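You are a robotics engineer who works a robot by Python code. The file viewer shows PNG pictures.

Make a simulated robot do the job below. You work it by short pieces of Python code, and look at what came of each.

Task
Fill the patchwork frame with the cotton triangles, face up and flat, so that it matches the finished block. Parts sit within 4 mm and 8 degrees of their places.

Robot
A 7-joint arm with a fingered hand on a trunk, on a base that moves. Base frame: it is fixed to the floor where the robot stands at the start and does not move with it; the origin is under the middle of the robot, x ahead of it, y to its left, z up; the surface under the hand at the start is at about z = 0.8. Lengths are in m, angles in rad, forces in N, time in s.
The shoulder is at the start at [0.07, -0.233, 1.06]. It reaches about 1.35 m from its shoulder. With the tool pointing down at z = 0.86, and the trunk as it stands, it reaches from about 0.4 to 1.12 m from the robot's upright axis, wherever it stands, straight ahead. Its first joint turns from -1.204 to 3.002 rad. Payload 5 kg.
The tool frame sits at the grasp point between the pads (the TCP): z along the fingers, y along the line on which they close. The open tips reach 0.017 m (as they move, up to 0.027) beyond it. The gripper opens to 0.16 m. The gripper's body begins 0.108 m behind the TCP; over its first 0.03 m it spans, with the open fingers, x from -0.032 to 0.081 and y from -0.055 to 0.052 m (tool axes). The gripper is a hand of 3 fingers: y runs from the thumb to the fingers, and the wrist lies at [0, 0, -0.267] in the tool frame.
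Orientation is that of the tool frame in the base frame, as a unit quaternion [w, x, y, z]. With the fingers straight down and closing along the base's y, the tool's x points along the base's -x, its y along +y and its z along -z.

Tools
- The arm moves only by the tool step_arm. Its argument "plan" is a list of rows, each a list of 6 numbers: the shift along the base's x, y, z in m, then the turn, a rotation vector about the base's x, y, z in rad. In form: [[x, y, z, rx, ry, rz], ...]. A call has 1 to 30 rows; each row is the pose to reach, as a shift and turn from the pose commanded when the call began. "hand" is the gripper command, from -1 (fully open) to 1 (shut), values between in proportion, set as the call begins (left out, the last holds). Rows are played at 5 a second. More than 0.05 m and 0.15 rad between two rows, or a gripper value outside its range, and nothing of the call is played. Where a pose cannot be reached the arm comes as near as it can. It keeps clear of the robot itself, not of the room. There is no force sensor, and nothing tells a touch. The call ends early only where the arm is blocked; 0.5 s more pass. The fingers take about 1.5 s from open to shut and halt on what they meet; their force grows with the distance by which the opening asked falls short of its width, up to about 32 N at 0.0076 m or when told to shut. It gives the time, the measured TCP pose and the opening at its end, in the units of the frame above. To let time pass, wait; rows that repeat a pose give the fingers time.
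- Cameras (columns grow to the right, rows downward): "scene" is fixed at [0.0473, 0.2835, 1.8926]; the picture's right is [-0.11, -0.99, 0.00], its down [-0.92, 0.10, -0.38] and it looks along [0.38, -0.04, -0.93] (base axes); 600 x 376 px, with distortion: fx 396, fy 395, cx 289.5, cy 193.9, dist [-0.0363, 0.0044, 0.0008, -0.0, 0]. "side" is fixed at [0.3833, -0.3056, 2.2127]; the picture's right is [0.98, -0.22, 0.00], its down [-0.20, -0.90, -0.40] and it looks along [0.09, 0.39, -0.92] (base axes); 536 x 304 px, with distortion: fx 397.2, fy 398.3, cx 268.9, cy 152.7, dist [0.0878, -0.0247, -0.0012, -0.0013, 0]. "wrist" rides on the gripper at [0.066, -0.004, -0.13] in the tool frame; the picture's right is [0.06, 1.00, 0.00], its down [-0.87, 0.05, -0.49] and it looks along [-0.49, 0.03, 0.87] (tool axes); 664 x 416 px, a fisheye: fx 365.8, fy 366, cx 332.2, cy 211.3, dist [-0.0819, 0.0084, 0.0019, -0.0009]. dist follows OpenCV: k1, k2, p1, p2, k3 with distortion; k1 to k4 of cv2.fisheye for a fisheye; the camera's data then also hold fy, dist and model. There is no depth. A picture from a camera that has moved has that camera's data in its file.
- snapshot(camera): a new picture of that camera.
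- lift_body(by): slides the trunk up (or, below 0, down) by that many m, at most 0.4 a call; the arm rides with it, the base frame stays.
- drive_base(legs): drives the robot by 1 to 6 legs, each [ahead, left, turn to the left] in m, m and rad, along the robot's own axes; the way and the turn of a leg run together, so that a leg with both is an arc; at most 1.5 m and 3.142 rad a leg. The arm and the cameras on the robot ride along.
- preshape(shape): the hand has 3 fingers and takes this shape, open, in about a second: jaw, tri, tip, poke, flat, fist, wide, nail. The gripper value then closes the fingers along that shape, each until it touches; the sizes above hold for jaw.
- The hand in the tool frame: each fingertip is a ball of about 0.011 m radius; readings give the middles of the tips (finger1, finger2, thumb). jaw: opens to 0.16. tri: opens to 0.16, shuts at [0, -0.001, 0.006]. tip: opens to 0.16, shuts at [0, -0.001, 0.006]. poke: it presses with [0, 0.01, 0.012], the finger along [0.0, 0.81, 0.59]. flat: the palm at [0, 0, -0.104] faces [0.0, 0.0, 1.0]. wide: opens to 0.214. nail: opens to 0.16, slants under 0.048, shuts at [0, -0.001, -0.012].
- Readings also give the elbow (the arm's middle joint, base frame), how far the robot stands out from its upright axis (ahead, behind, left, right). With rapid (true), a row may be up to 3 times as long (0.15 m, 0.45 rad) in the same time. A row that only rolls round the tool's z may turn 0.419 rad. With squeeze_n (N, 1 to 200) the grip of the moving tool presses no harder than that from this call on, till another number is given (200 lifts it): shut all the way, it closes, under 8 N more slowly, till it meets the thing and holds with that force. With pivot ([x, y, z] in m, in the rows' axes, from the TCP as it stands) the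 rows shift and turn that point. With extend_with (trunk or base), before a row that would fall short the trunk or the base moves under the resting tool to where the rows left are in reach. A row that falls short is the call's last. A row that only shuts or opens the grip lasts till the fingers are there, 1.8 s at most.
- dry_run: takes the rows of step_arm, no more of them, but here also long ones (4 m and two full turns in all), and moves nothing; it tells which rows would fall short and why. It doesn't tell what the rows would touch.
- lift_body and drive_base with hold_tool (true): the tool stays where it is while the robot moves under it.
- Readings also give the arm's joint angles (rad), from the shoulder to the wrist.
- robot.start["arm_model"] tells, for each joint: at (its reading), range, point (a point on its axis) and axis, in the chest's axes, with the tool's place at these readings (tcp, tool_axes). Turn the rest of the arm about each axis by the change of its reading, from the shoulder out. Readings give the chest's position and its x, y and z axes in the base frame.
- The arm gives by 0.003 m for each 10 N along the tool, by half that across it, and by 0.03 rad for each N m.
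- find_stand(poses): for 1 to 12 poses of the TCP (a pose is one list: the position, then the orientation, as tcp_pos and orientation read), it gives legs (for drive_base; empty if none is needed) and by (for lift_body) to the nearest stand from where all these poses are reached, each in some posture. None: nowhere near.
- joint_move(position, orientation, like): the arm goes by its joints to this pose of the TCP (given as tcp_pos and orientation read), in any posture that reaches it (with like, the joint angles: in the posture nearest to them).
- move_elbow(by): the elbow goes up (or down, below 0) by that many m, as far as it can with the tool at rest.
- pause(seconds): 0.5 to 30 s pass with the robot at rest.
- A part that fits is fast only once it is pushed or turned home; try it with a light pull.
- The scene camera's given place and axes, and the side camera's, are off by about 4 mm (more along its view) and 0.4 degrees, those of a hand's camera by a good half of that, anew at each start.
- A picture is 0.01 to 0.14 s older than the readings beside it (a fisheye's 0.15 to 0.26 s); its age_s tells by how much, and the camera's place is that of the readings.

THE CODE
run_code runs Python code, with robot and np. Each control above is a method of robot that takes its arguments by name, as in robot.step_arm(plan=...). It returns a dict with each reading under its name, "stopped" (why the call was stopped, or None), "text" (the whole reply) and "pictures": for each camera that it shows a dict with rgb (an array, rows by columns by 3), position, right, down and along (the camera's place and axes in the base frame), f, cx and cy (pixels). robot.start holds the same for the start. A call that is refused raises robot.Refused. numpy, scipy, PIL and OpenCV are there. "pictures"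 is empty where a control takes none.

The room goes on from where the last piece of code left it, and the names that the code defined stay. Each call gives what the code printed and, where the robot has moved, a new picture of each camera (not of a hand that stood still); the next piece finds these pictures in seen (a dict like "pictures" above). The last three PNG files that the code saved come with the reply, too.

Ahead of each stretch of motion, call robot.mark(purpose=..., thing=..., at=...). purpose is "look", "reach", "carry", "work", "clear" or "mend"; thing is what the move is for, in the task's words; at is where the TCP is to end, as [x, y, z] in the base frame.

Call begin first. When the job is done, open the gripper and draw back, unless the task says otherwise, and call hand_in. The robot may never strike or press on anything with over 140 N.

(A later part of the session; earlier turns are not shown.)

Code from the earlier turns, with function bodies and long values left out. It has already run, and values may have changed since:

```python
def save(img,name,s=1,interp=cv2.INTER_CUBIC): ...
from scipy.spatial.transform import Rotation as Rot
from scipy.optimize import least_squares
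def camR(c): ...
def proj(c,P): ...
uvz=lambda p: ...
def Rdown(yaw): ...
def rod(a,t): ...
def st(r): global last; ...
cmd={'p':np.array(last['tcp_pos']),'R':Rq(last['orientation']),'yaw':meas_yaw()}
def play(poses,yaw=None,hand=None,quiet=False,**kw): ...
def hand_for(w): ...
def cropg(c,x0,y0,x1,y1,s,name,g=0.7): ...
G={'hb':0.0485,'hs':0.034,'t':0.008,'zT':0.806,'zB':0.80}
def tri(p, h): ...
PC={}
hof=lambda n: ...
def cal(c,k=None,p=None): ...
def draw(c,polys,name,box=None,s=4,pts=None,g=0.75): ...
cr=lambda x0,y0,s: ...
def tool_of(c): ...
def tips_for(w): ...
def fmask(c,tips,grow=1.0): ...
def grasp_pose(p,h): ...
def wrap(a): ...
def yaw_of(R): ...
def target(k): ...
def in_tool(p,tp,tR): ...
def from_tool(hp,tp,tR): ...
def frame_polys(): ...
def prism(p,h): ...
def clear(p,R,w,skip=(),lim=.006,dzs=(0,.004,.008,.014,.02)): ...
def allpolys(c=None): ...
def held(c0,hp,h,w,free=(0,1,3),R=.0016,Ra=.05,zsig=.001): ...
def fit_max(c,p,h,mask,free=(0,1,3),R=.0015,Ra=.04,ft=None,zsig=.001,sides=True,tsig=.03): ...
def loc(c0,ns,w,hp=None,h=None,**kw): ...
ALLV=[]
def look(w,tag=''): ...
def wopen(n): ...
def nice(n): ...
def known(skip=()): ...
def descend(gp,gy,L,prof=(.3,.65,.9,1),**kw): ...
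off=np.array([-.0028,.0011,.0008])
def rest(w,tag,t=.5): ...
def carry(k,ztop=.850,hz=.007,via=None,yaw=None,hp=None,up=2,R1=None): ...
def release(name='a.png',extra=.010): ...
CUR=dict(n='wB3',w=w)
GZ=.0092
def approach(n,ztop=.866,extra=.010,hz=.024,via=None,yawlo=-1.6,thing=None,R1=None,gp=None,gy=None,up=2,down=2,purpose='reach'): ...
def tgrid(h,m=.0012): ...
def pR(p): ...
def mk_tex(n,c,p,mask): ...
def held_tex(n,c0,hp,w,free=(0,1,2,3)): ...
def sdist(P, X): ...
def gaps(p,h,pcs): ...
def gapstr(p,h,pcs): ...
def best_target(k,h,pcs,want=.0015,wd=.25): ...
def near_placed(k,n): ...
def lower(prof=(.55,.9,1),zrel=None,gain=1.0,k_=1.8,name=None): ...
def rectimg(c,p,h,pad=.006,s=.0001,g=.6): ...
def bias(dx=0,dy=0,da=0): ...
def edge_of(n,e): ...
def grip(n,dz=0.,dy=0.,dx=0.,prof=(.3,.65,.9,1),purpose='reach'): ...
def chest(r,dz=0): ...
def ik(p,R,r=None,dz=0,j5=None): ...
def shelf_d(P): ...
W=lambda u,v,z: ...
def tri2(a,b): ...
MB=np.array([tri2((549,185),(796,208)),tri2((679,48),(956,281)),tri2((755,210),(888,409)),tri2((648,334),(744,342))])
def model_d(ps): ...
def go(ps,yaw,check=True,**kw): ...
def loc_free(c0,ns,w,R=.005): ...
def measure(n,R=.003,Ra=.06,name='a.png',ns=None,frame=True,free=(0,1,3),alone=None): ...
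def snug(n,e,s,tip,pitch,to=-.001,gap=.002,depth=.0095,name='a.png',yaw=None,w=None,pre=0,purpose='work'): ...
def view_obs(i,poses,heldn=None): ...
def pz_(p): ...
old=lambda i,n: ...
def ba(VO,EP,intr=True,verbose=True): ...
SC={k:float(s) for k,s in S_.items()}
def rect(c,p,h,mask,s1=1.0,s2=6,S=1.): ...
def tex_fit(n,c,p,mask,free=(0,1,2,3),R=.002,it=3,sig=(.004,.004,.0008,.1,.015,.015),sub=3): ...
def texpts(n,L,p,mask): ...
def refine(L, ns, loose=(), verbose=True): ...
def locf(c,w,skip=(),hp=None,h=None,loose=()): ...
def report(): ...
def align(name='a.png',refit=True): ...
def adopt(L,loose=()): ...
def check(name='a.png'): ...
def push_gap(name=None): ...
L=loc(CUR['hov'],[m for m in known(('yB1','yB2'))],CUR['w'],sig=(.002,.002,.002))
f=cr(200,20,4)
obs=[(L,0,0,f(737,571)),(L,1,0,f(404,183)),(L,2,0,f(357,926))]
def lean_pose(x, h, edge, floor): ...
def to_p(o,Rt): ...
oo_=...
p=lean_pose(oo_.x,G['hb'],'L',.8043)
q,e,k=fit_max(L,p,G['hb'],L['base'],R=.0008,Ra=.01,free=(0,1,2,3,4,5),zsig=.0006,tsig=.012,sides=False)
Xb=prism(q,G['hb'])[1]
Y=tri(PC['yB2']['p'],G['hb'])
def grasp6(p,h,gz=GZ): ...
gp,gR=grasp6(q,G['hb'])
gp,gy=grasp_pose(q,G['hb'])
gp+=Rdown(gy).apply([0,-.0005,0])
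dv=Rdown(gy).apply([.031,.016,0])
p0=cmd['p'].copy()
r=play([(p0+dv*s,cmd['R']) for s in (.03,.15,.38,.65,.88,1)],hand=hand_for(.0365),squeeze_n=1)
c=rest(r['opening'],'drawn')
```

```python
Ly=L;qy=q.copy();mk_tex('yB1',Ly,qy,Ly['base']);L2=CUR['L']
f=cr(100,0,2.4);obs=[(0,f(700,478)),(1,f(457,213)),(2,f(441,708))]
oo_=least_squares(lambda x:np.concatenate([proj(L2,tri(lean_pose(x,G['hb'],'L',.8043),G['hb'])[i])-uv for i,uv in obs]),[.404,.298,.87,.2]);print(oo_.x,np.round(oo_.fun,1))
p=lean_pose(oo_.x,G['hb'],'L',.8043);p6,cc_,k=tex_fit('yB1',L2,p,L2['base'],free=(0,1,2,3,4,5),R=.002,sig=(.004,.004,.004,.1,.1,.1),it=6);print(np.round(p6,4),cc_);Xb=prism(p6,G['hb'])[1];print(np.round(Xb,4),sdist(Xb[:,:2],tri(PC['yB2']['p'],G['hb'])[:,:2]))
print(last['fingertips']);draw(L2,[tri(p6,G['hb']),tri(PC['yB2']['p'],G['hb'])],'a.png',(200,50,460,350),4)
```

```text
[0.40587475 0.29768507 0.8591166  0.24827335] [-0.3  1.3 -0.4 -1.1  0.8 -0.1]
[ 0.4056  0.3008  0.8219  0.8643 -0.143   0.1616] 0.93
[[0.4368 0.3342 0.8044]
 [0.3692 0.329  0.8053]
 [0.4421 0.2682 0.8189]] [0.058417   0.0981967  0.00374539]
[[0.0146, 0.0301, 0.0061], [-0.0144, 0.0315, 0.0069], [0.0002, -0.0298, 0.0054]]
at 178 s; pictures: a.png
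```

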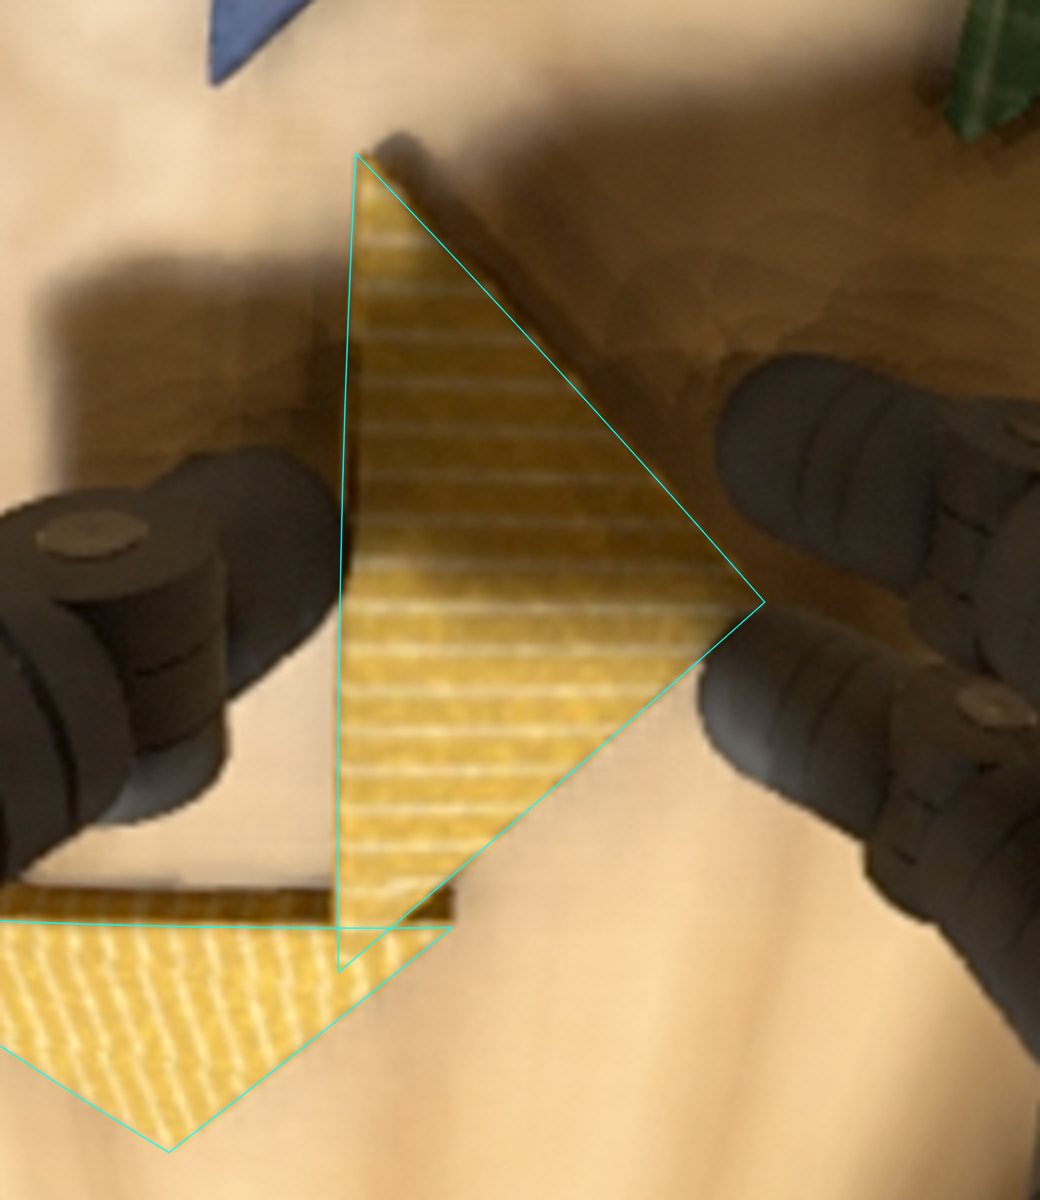

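```python
pf=np.r_[oo_.x[:2],G['zT'],p6[3],0,0];Xb=prism(p6,G['hb'])[1];d_=Xb[1]-Xb[0];a_=np.arctan2(d_[1],d_[0])-np.pi*.75;pf=np.r_[Xb[0,:2]-G['hb']*np.array([np.cos(a_),np.sin(a_)]),G['zT'],wrap(a_),0,0];print(pf)
PC['yB1']['p']=pf;gp,gy=grasp_pose(pf,G['hb']);gp[2]=G['zT']+GZ
robot.mark(purpose='reach',thing=nice('yB1'),at=gp.tolist())
r=descend(gp,gy,L2,prof=(.3,1),hand=hand_for(.042));CUR['w']=r['opening']
c=look(r['opening'],'ease');o=held_tex('yB1',c,np.array([0,-.019,.0095,0]),r['opening'],(0,1,2,3,4,5));print(np.round(o[0]*1e3,1),o[1:]);cropg(c,200,50,460,350,3,'a.png',.8)
```

```text
[0.40562134 0.2978081  0.81440434 0.8628655  0.         0.        ]
t 179.5 stopped None tcp [0.4178, 0.3121, 0.8231] q [0.0, 0.348, 0.937, 0.0] open 0.0411 elbow uvz [0.5034 0.4318 1.3337] J [1.524, 0.59, -1.927, 1.976, -1.234, -0.187, 2.941]
[ -2.1 -19.6   9.6  35.3  -2.7 -13.3] (0.95, 16512)
at 179 s; pictures: scene, wrist, side, a.png
```

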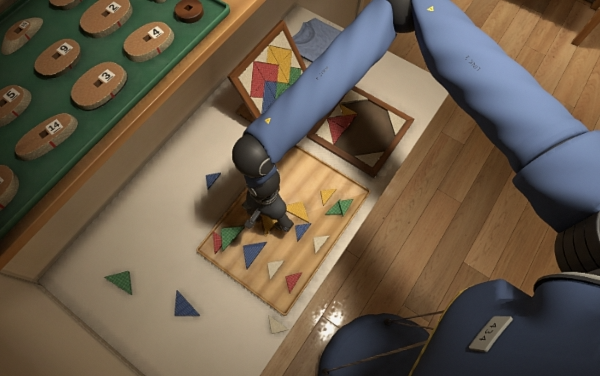

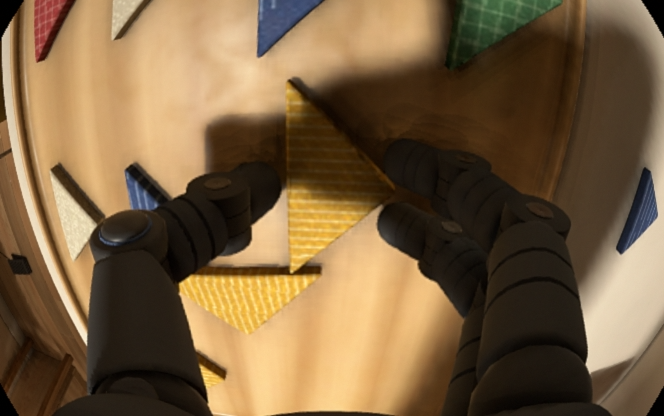

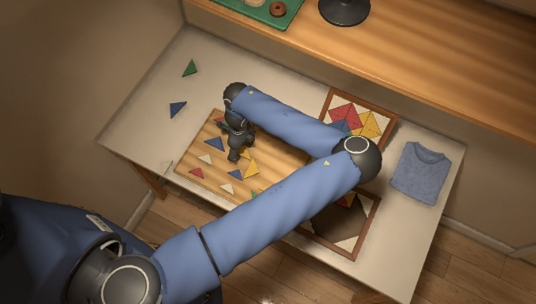

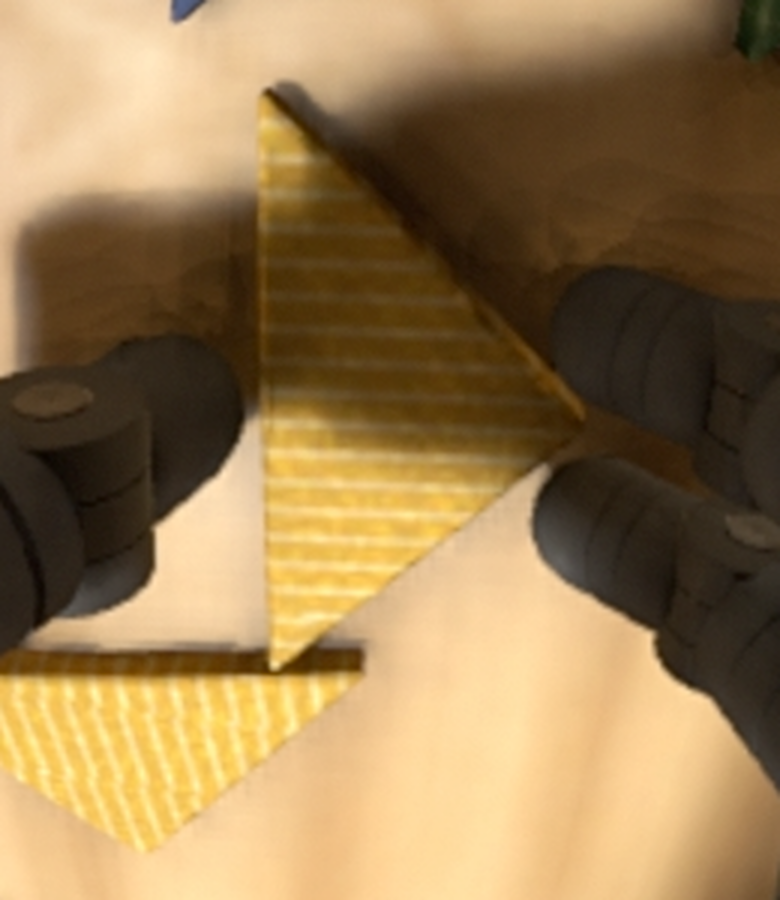

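```python
def shut(n,dz=0,press=.0012):
    p0=cmd['p'].copy();dn=cmd['R'].apply([0,0,press])
    r=play([(p0,cmd['R']),(p0+dn*.3,cmd['R']),(p0+dn,cmd['R'])],hand=1,squeeze_n=1);print(r['fingertips']);h=hof(n)
    c=look(r['opening'],'grip');CUR['gpic']=c;h0=np.array([0,-(h/2-.0044),.0093+dz,0]);o=held_tex(n,c,h0,r['opening'],(0,1,2,3,4,5));hp=o[0];print('in hand',np.round(hp*1e3,1),o[1:])
    CUR['z0']=float(np.clip(hp[2],.008+dz,.010+dz));CUR['hp']=np.r_[hp[:2],CUR['z0'],hp[3]]
    CUR['ok']=bool(-.0051<r['opening']-wopen(n)<-.0005 and o[1]>.4 and hp[2]<.0106 and abs(hp[0]+hp[3]*h)<.0025 and np.abs(hp[4:]).max()<.06);print('grip ok',CUR['ok']);return r
def grip(n,dz=0.,dy=0.,dx=0.,prof=(.3,.65,.9,1),purpose='reach'):
    p=PC[n]['p'];gp,gy=grasp_pose(p,hof(n));gp[2]=p[2]+GZ+dz;gp+=Rdown(gy).apply([dx,dy,0])
    robot.mark(purpose=purpose,thing=nice(n),at=gp.tolist())
    descend(gp,gy,CUR['L'],prof=prof);return shut(n,dz)
r=shut('yB1')
if CUR['ok']: im=carry('yBa',ztop=.852,yaw=np.radians(94))
```

```text
t 180.4 stopped None tcp [0.4176, 0.3116, 0.823] q [-0.001, 0.348, 0.937, -0.001] open 0.0332 elbow uvz [0.4996 0.4287 1.3345] J [1.524, 0.59, -1.927, 1.976, -1.236, -0.187, 2.943]
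[[0.0152, 0.0261, 0.0065], [-0.0156, 0.0278, 0.0061], [0.0, -0.0276, 0.0055]]
in hand [ -1.3 -19.6   9.4  34.1   1.2 -14.6] (0.94, 15838)
grip ok True
t 185.8 stopped None tcp [0.7794, 0.0039, 0.8413] q [-0.002, 0.723, -0.691, 0.0] open 0.0335 elbow uvz [0.7432 0.1553 1.382 ] J [1.707, 1.251, -2.121, 1.765, -1.147, -0.045, -0.253]
held tex [ -1.5 -19.    9.6  25.7 -19.6  -2.2] 0.9 15884 edges [ -1.  -18.3   9.4  20.3] 0.38 open 0.0335
refined [-0.2 -0.3  0.1  2.9 -1.3 -0.1] ySo:[-0.  -0.2],-1 wF:[ 0.1 -0.1],0 wFR:[0.2 0. ],-2
aim off nominal uv [ 1.  -0.5] 6 {'rim': [1.1, 2.9], 'rBb': [3.0, 3.5], 'ySo': [1.3, 1.5], 'wF': [2.1, 2.2], 'wFR': [1.5, 1.5]}
err xy [ 0.09 -0.61] yaw -12.7 tp [0.7799 0.0034 0.8382] gaps now {'rim': [1.0, 2.9], 'rBb': [3.0, 3.5], 'ySo': [1.3, 1.5], 'wF': [2.8, 2.8], 'wFR': [0.9, 2.0]}
at 186 s; pictures: scene, wrist, side, a.png
```

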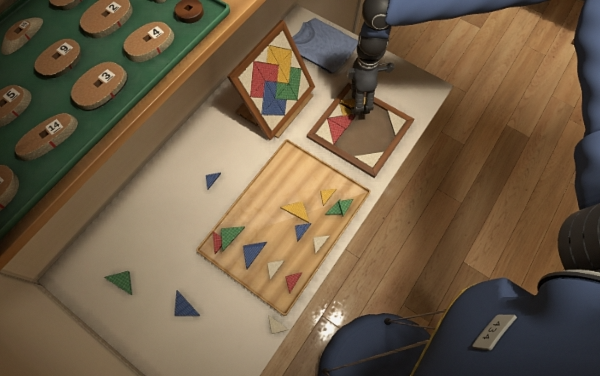

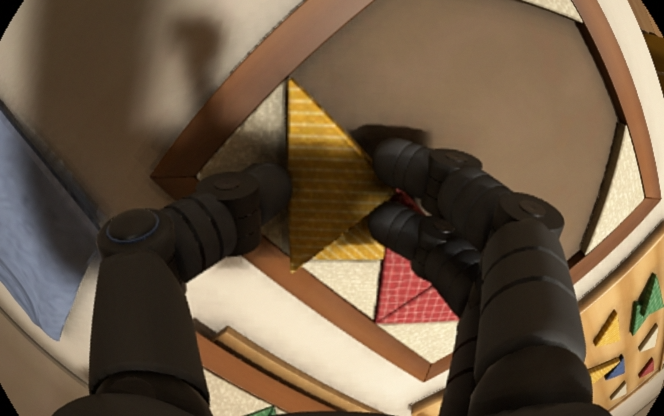

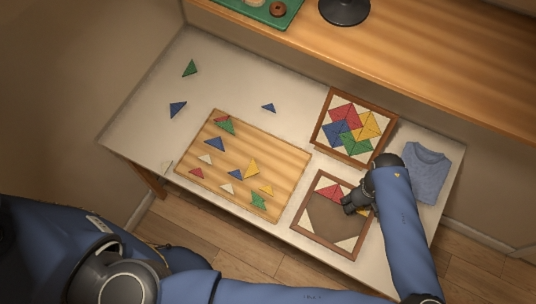

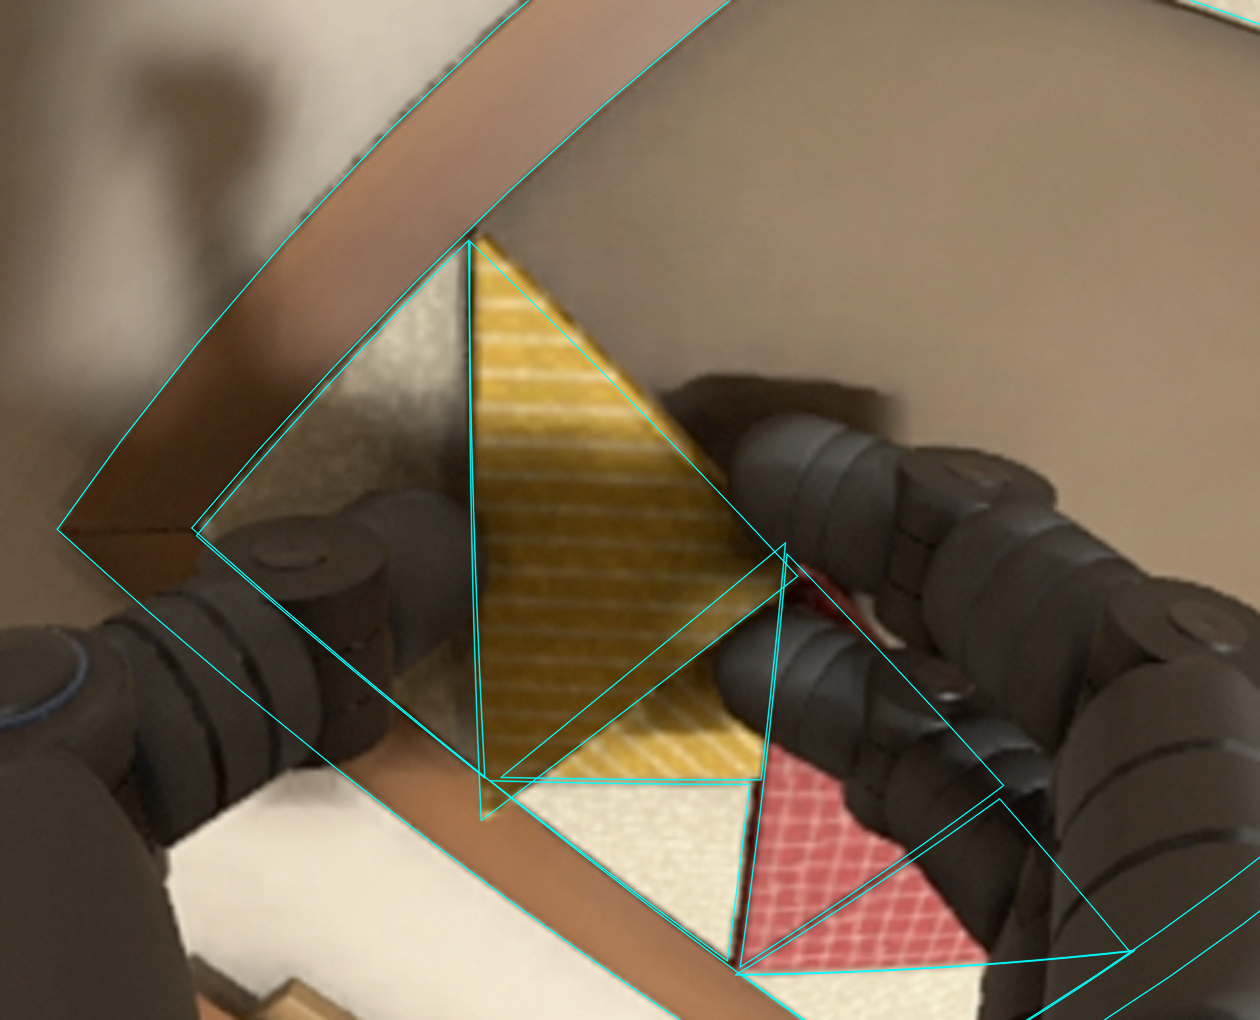

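```python
def retex(n,c0,w,hp,z=.0095):
    tp,tR=tool_of(c0);cc=cal(c0);R0=Rdown(yaw_of(tR)).as_matrix();Q=R0@tR.T;c2=dict(cc);c2['right'],c2['down'],c2['along']=camR(cc)@Q.T;c2['position']=tp+Q@(cc['position']-tp)
    m=fmask(c0,tips_for(w),1.05);h0=np.r_[hp[:2],z,hp[3]];p,e,k=fit_max(c2,from_tool(h0,tp,R0),hof(n),m,R=.0016,Ra=.03);print('edges',np.round(in_tool(p,tp,R0)*1e3,1),e,k);mk_tex(n,c2,p,m);SC[n]=1.0
    return rectimg(c2,p,hof(n),g=.7)
ce=[x for x in ALLV if x['tag']=='ease'][-1];save(retex('yB1',ce,ce['w'],np.array([-.0018,-.019,.0095,.035]),z=.0093),'b.png')
im=align()
```

```text
edges [ -1.8 -19.1   9.3  28.5] 0.32384005216798073 [110, 84, 60]
held tex [ -1.1 -18.5   9.1  24.5 -13.1   2.4] 0.91 15871 edges [ -1.  -18.3   9.4  20.1] 0.379 open 0.0335
refined [-0.2 -0.3  0.2  2.9 -1.6 -0.2] ySo:[-0.1 -0.1],-2 wF:[ 0.1 -0. ],0 wFR:[ 0.2 -0. ],-3
aim off nominal uv [ 1.  -0.4] 5 {'rim': [1.1, 2.8], 'rBb': [2.9, 3.4], 'ySo': [1.4, 1.5], 'wF': [2.1, 2.2], 'wFR': [1.5, 1.5]}
err xy [-0.42 -1.14] yaw -13.0 tp [0.7799 0.0034 0.8383] gaps now {'rim': [1.2, 3.5], 'rBb': [2.9, 3.7], 'ySo': [1.4, 1.9], 'wF': [3.2, 3.2], 'wFR': [1.4, 2.6]}
at 186 s; pictures: b.png, a.png
```

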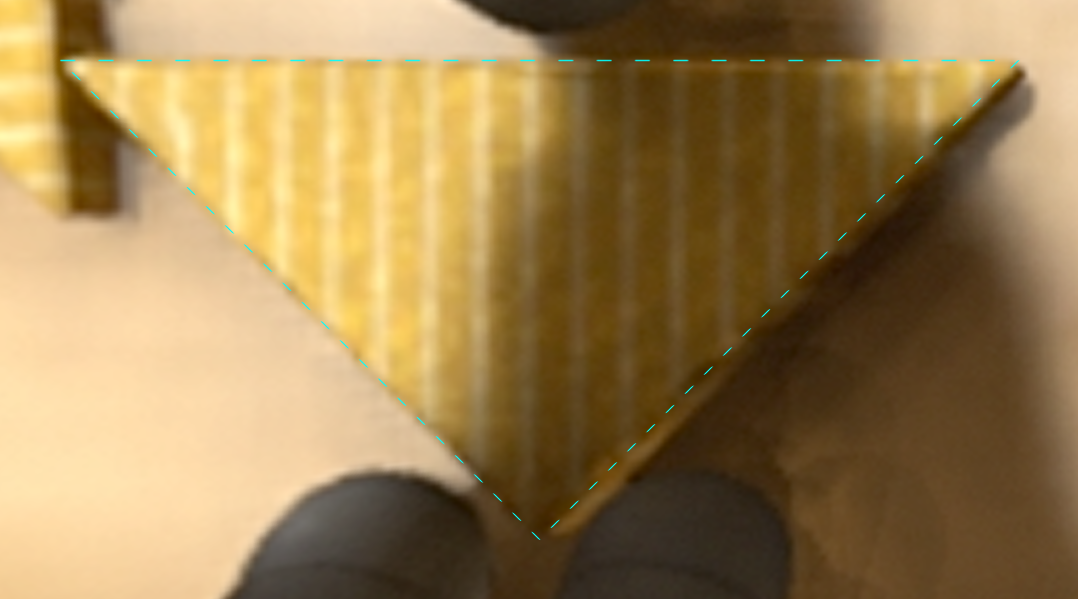

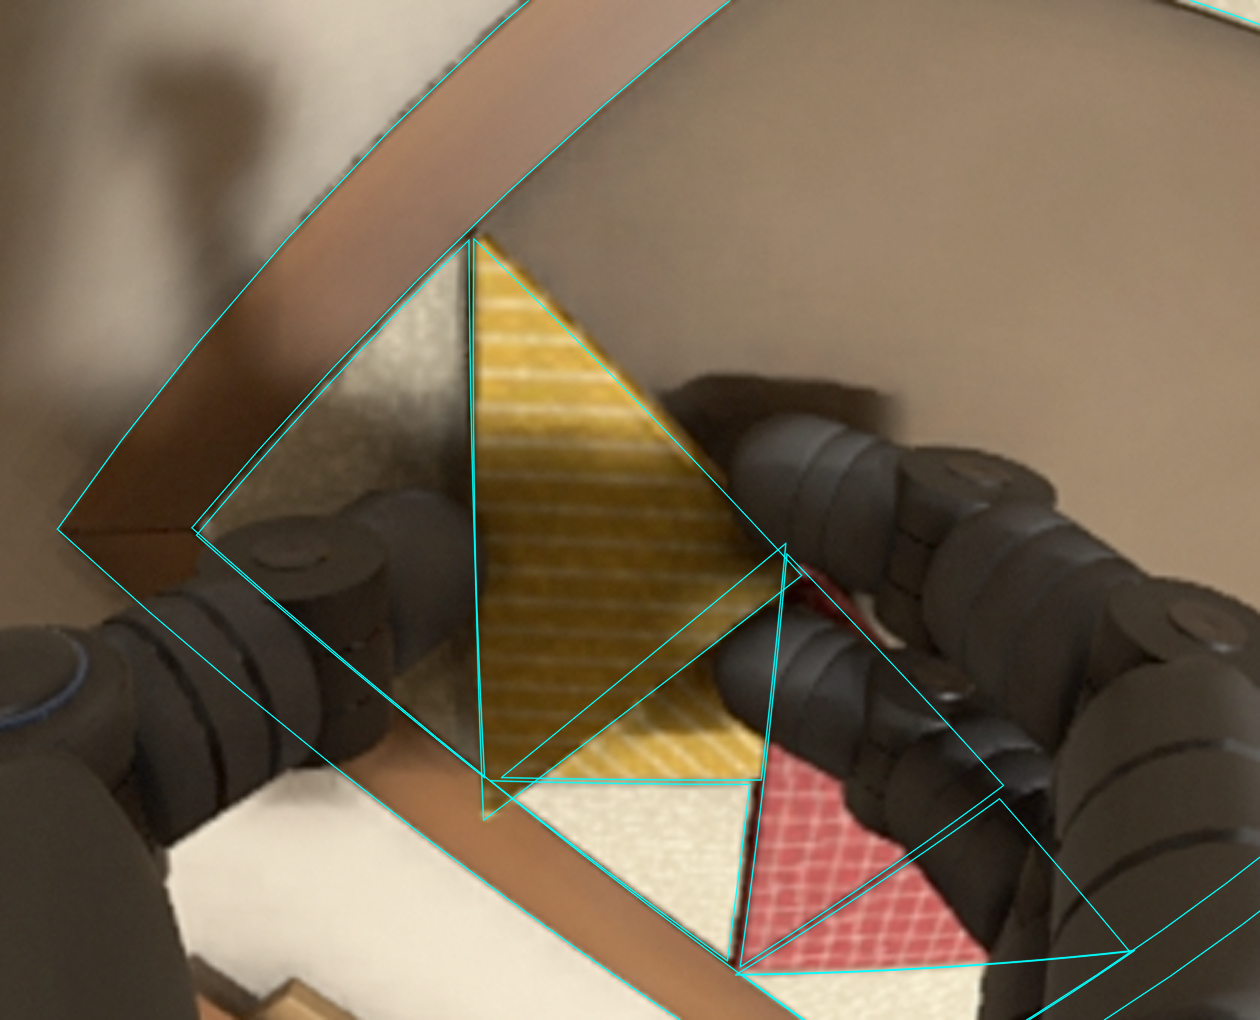

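```python
bias(.2,.5)
lower(gain=.8,prof=(.7,1))
if CUR['mingap']>.001: im=release()
```

```text
t 187.6 stopped None tcp [0.7784, 0.0039, 0.8381] q [-0.001, 0.725, -0.688, -0.001] open 0.0335 elbow uvz [0.7421 0.1538 1.3784] J [1.703, 1.25, -2.119, 1.765, -1.143, -0.045, -0.262]
held tex [ -1.1 -18.5   9.2  23.7 -14.7   4.1] 0.91 15890 edges [ -1.  -18.4   9.4  19.5] 0.379 open 0.0335
refined [-0.2 -0.3  0.   2.8 -0.6 -0.2] ySo:[ 0.  -0.2],-1 wF:[ 0.1 -0.1],3 wFR:[0.1 0. ],0
aim off nominal uv [ 0.9 -0.5] 8 {'rim': [1.1, 3.0], 'rBb': [3.0, 3.5], 'ySo': [1.3, 1.6], 'wF': [2.1, 2.3], 'wFR': [1.5, 1.5]}
err xy [-0.3   0.82] yaw -7.8 tp [0.7795 0.0048 0.8364] gaps now {'rim': [2.3, 2.8], 'rBb': [1.7, 2.4], 'ySo': [0.1, 0.7], 'wF': [1.5, 1.9], 'wFR': [1.8, 2.0]}
worst corner mm 1.24 min gap 0.05
at 188 s; pictures: scene, wrist, side
```

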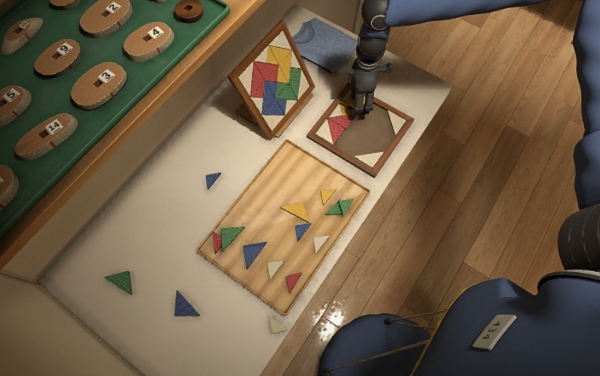

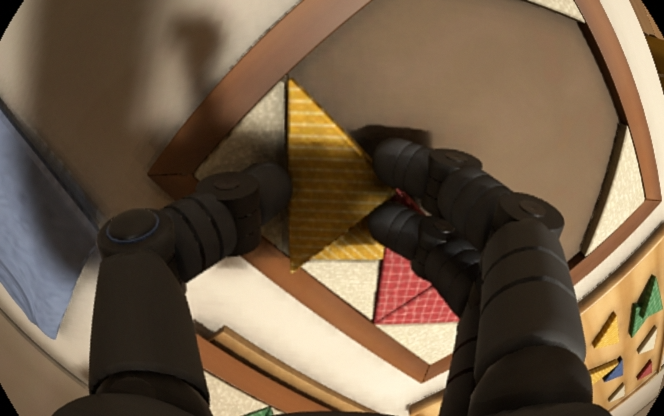

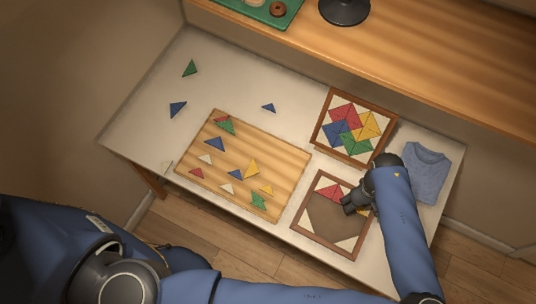

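```python
bias(.3,.3)
lower(gain=.9,prof=(1,))
if CUR['mingap']>.0009: im=release()
```

```text
t 188.6 stopped None tcp [0.7801, 0.0036, 0.8348] q [0.0, 0.729, -0.685, -0.002] open 0.0335 elbow uvz [0.742  0.1562 1.3787] J [1.7, 1.25, -2.121, 1.759, -1.141, -0.044, -0.274]
held tex [ -1.2 -18.5   9.3  26.7 -14.2  -0.3] 0.91 15870 edges [ -1.  -18.3   9.4  19. ] 0.381 open 0.0335
refined [-0.3 -0.4  0.1  4.5 -1.2 -0.3] rBb:[ 0.1 -0. ],0 ySo:[ 0.  -0.2],1 wF:[ 0.1 -0. ],2 wFR:[ 0.2 -0.1],-5
aim off nominal uv [ 1.1 -0.6] 3 {'rim': [1.0, 3.0], 'rBb': [2.9, 3.5], 'ySo': [1.2, 1.5], 'wF': [2.4, 2.5], 'wFR': [1.5, 1.5]}
err xy [-0.3  0.4] yaw 8.9 tp [0.7798 0.0039 0.8343] gaps now {'rim': [1.2, 3.6], 'rBb': [2.7, 3.7], 'ySo': [1.0, 1.4], 'wF': [2.3, 2.7], 'wFR': [1.6, 2.3]}
worst corner mm 0.81 min gap 1.05
t 190.0 stopped None tcp [0.7801, 0.0037, 0.8349] q [0.0, 0.729, -0.685, -0.002] open 0.0429 elbow uvz [0.742  0.1562 1.3787] J [1.7, 1.25, -2.121, 1.759, -1.141, -0.044, -0.274]
refined [-0.5 -0.7 -0.   6.8 -1.1 -1.4] rBb:[ 0. -0.],1 ySo:[-0.1 -0.2],-4 wF:[ 0.  -0.1],3 wFR:[ 0.1 -0.1],-2 rBa:[0.2 0.1],-4
tex 0.93 edges-tex [-0.5 -0.7  4.8] 0.43 corner heights [0.5 0.7 0.4] 0.93 FLAT
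placed yBa err uv [ 0.9 -0.8] 4.4 slide in tool axes [ 0.02 -0.29] -7.1 gaps {'rim': [1.2, 3.2], 'rBb': [2.8, 3.5], 'ySo': [1.2, 1.6], 'wF': [2.3, 2.5], 'wFR': [1.5, 1.7]}
at 190 s; pictures: scene, wrist, side, a.png
```

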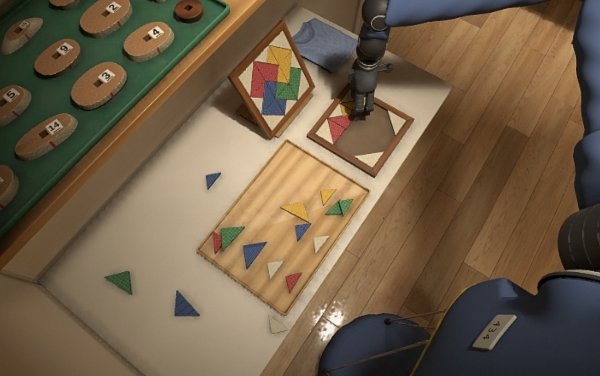

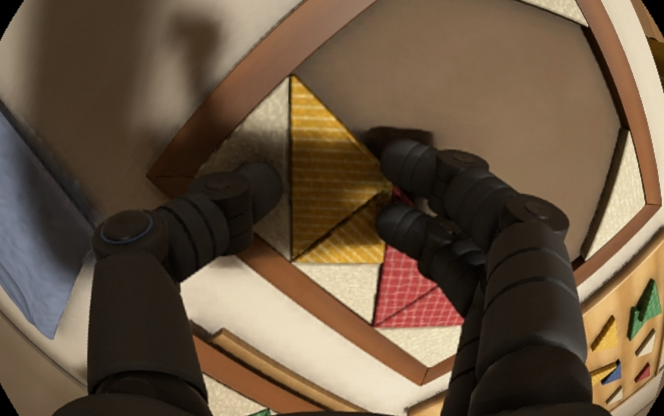

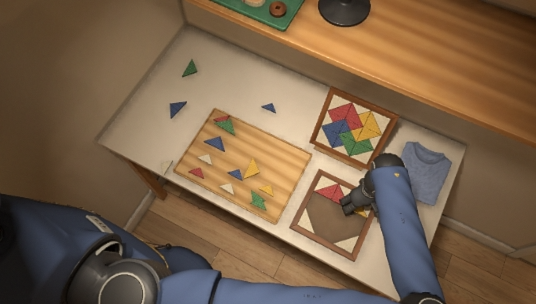

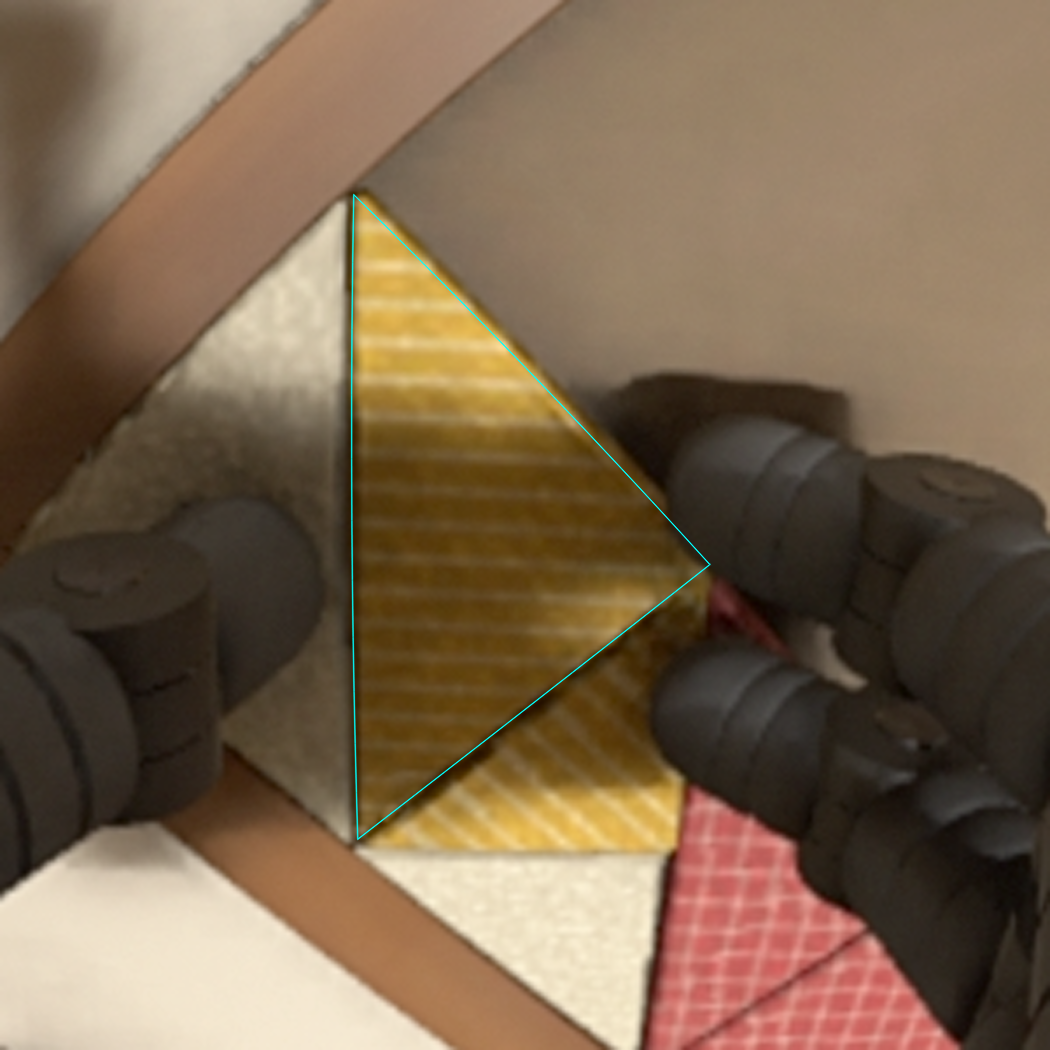

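```python
approach('yB2',ztop=.856,hz=.022)
im=measure('yB2')
```

```text
t 195.6 stopped None tcp [0.4421, 0.2281, 0.8463] q [0.002, 0.885, 0.465, -0.002] open 0.0452 elbow uvz [0.5486 0.3947 1.4143] J [1.712, 0.686, -2.173, 2.133, -1.079, -0.168, -1.868]
loc [-1.5 -2.5 -2. ] [-0.5 -1.8 -0.9 -0.4  6.5 -1.7] sd [0.33 0.42 0.29] n 82 med 0.24 []
yB2 moved [-0.4  0.8  0.  -7.2] 0.311 [121, 88, 62] z by size 0.3 tp [0.4412 0.2264 0.8447]
clear {}
at 196 s; pictures: scene, wrist, side, a.png
```

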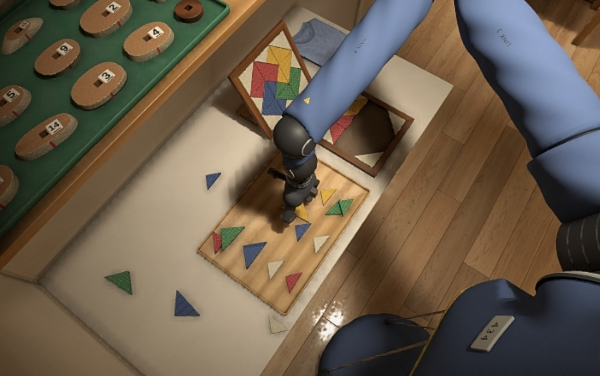

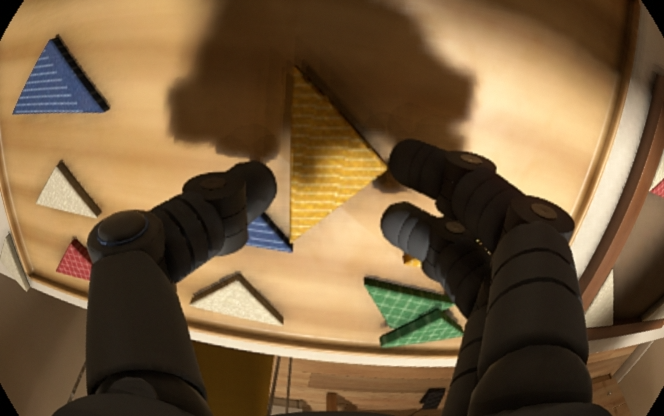

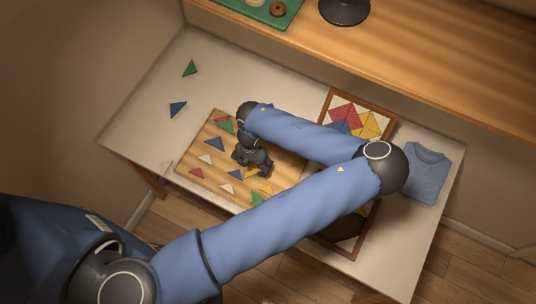

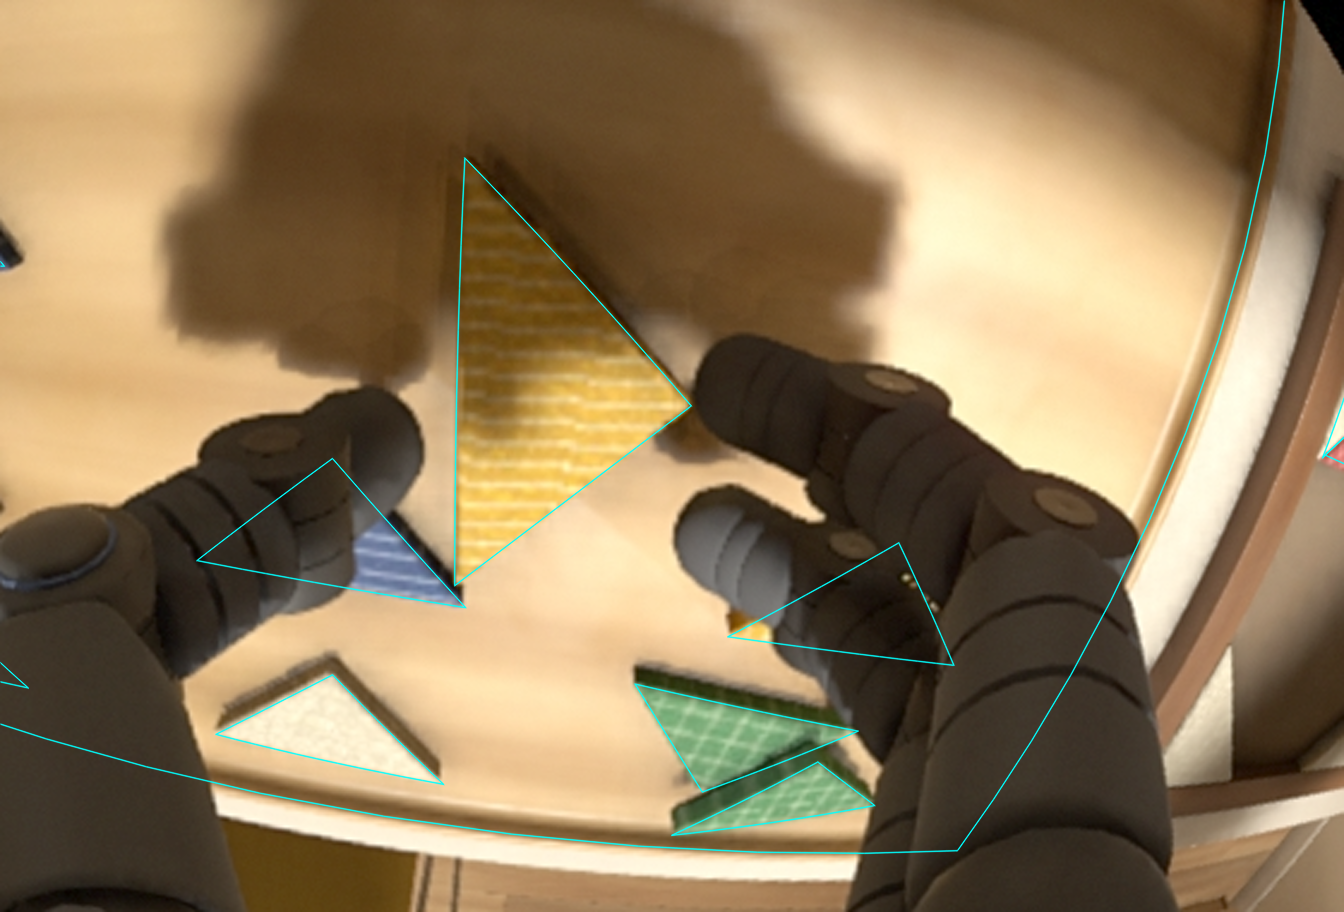

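```python
save(rectimg(CUR['L'],PC['yB2']['p'],G['hb'],g=.8),'a.png')
best=None
for i,c_ in enumerate(ALLV):
    if 'cmd' not in c_: continue
    q_=proj(cal(c_),MB.mean(0)+(MB[1]-MB[0])*.15-(MB[3]-MB[0])*.1);d=np.hypot(q_[0]-332,q_[1]-208)
    if 30<q_[0]<634 and 20<q_[1]<400: print(i,c_['tag'],np.round(q_),round(float(np.linalg.norm(c_['position']-MB.mean(0))),3))
cropg(ALLV[42],0,150,160,416,5,'b.png',.7)
```

```text
at 196 s; pictures: a.png, b.png
```

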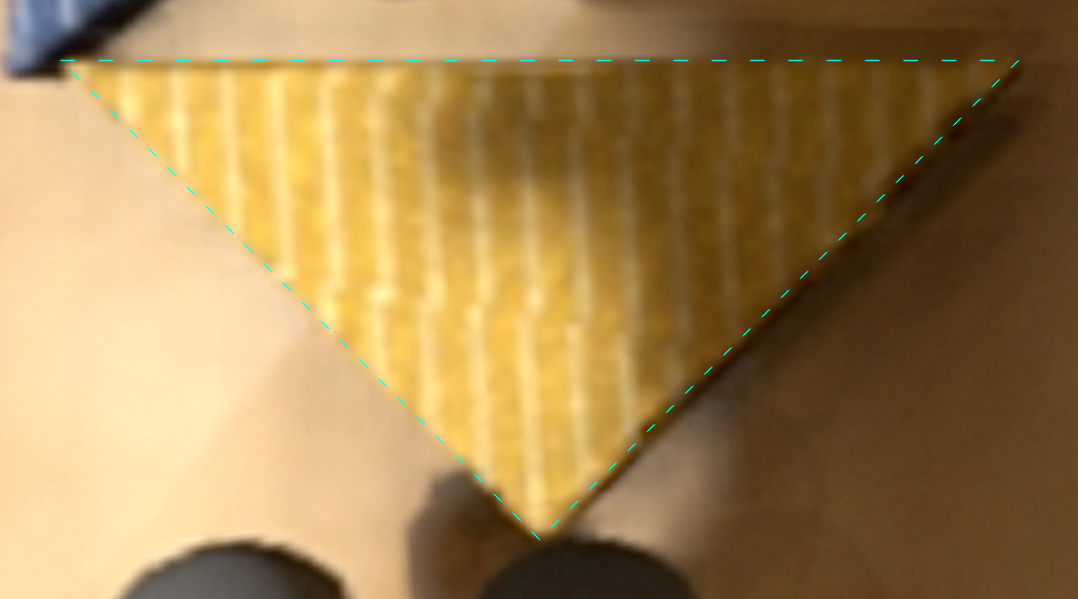

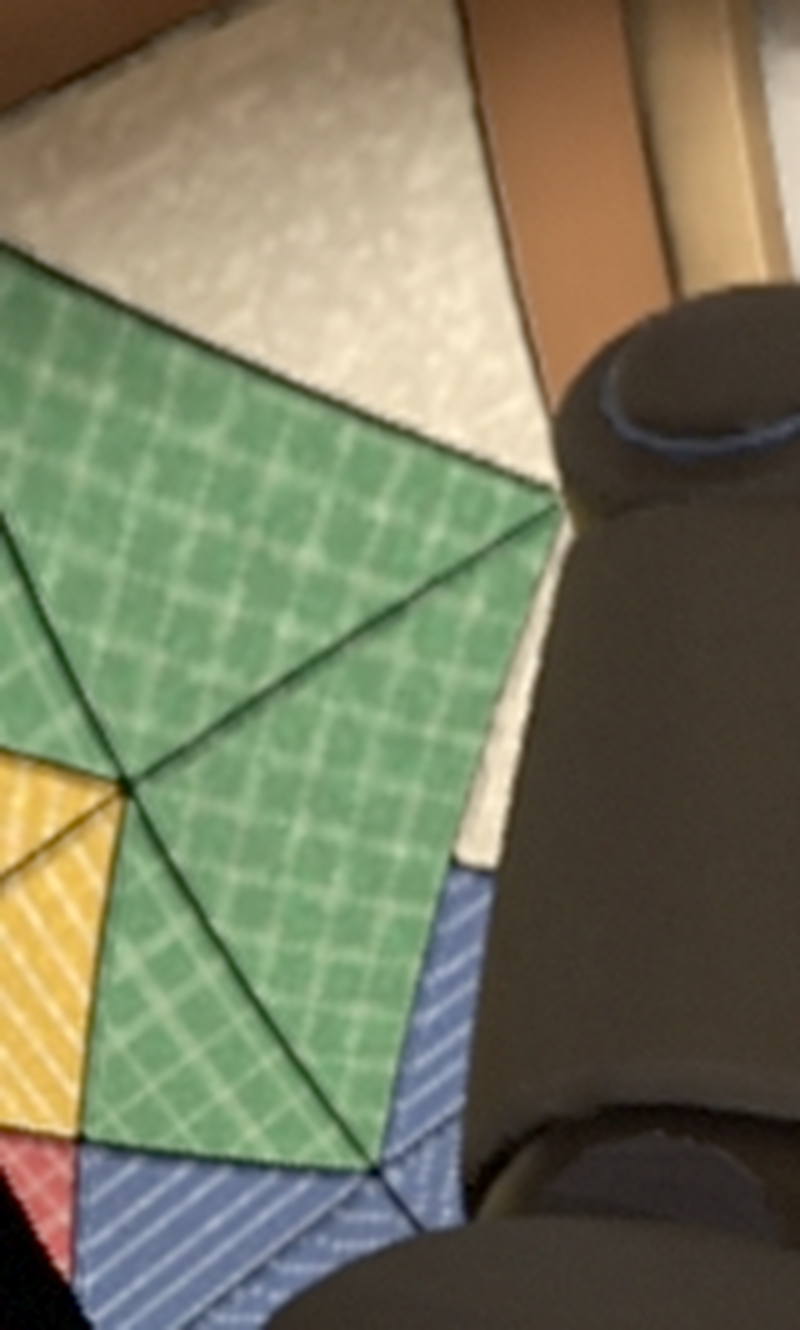

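```python
r=grip('yB2');CUR['want']=.0011
if CUR['ok']: im=carry('yBb',ztop=.854,yaw=np.radians(4),hz=.009)
```

```text
t 197.3 stopped None tcp [0.4422, 0.2309, 0.8262] q [0.001, 0.888, 0.46, -0.001] open 0.0452 elbow uvz [0.5444 0.4052 1.3973] J [1.679, 0.675, -2.176, 2.107, -1.063, -0.188, -1.876]
t 198.6 stopped None tcp [0.4422, 0.2311, 0.8261] q [0.001, 0.888, 0.46, -0.001] open 0.0284 elbow uvz [0.5444 0.4052 1.3973] J [1.679, 0.675, -2.176, 2.105, -1.061, -0.188, -1.876]
[[0.0149, 0.0271, 0.0071], [-0.0151, 0.0278, 0.0067], [0.0004, -0.0259, 0.0056]]
in hand [ -0.5 -18.2  11.    2.5   4.7  -2.6] (0.95, 14956)
grip ok False
at 199 s; pictures: scene, wrist, side
```

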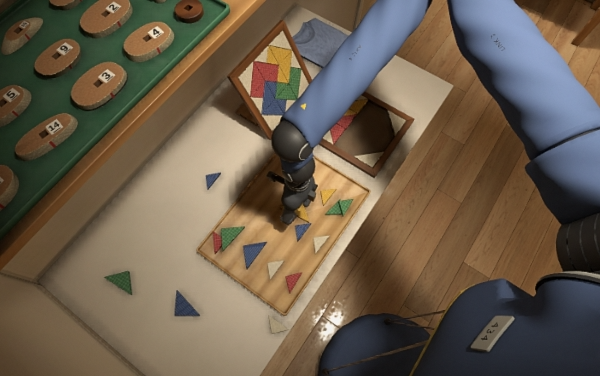

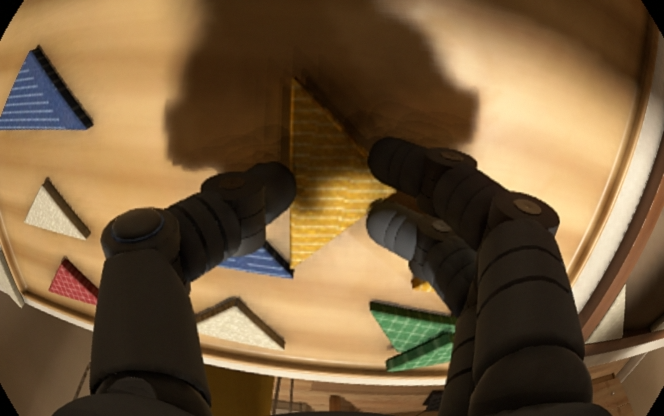

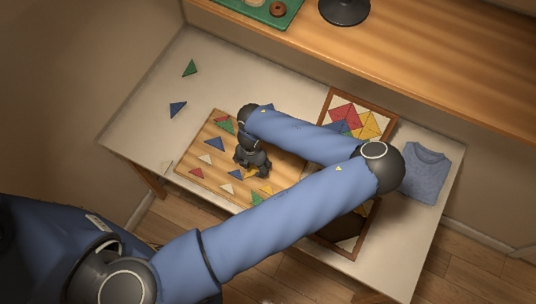

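```python
def seat(n,d=.0022):
    robot.mark(purpose='reach',thing=nice(n),at=(cmd['p']+off-[0,0,d]).tolist())
    r=play([(cmd['p']+cmd['R'].apply([0,0,d]),cmd['R'])]);r=robot.pause(seconds=.5);globals()['last']=r;print(r['opening'],r['fingertips']);return judge(n,r)
def judge(n,r,dz=0):
    h=hof(n);c=look(r['opening'],'grip');CUR['gpic']=c;h0=np.array([0,-(h/2-.0044),.0096+dz,0]);o=held_tex(n,c,h0,r['opening'],(0,1,2,3,4,5));hp=o[0];print('in hand',np.round(hp*1e3,1),o[1:])
    CUR['z0']=float(np.clip(hp[2],.008+dz,.010+dz));CUR['hp']=np.r_[hp[:2],CUR['z0'],hp[3]]
    CUR['ok']=bool(-.0051<r['opening']-wopen(n)<-.0005 and o[1]>.4 and hp[2]<.0106 and abs(hp[0]+hp[3]*h)<.0025 and np.abs(hp[4:]).max()<.06);print('grip ok',CUR['ok']);return r
r=seat('yB2')
if CUR['ok']: im=carry('yBb',ztop=.854,yaw=np.radians(4),hz=.009)
```

```text
t 199.1 stopped None tcp [0.4419, 0.2298, 0.8256] q [0.001, 0.888, 0.46, -0.001] open 0.0304 elbow uvz [0.5467 0.3988 1.401 ] J [1.677, 0.677, -2.176, 2.105, -1.061, -0.19, -1.878]
0.0306 [[0.0149, 0.0264, 0.0057], [-0.0151, 0.0278, 0.0067], [0.0004, -0.0259, 0.0056]]
in hand [ -0.5 -17.9   9.9   0.4   1.8  -8.1] (0.94, 15300)
grip ok False
at 200 s; pictures: scene, wrist, side
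```

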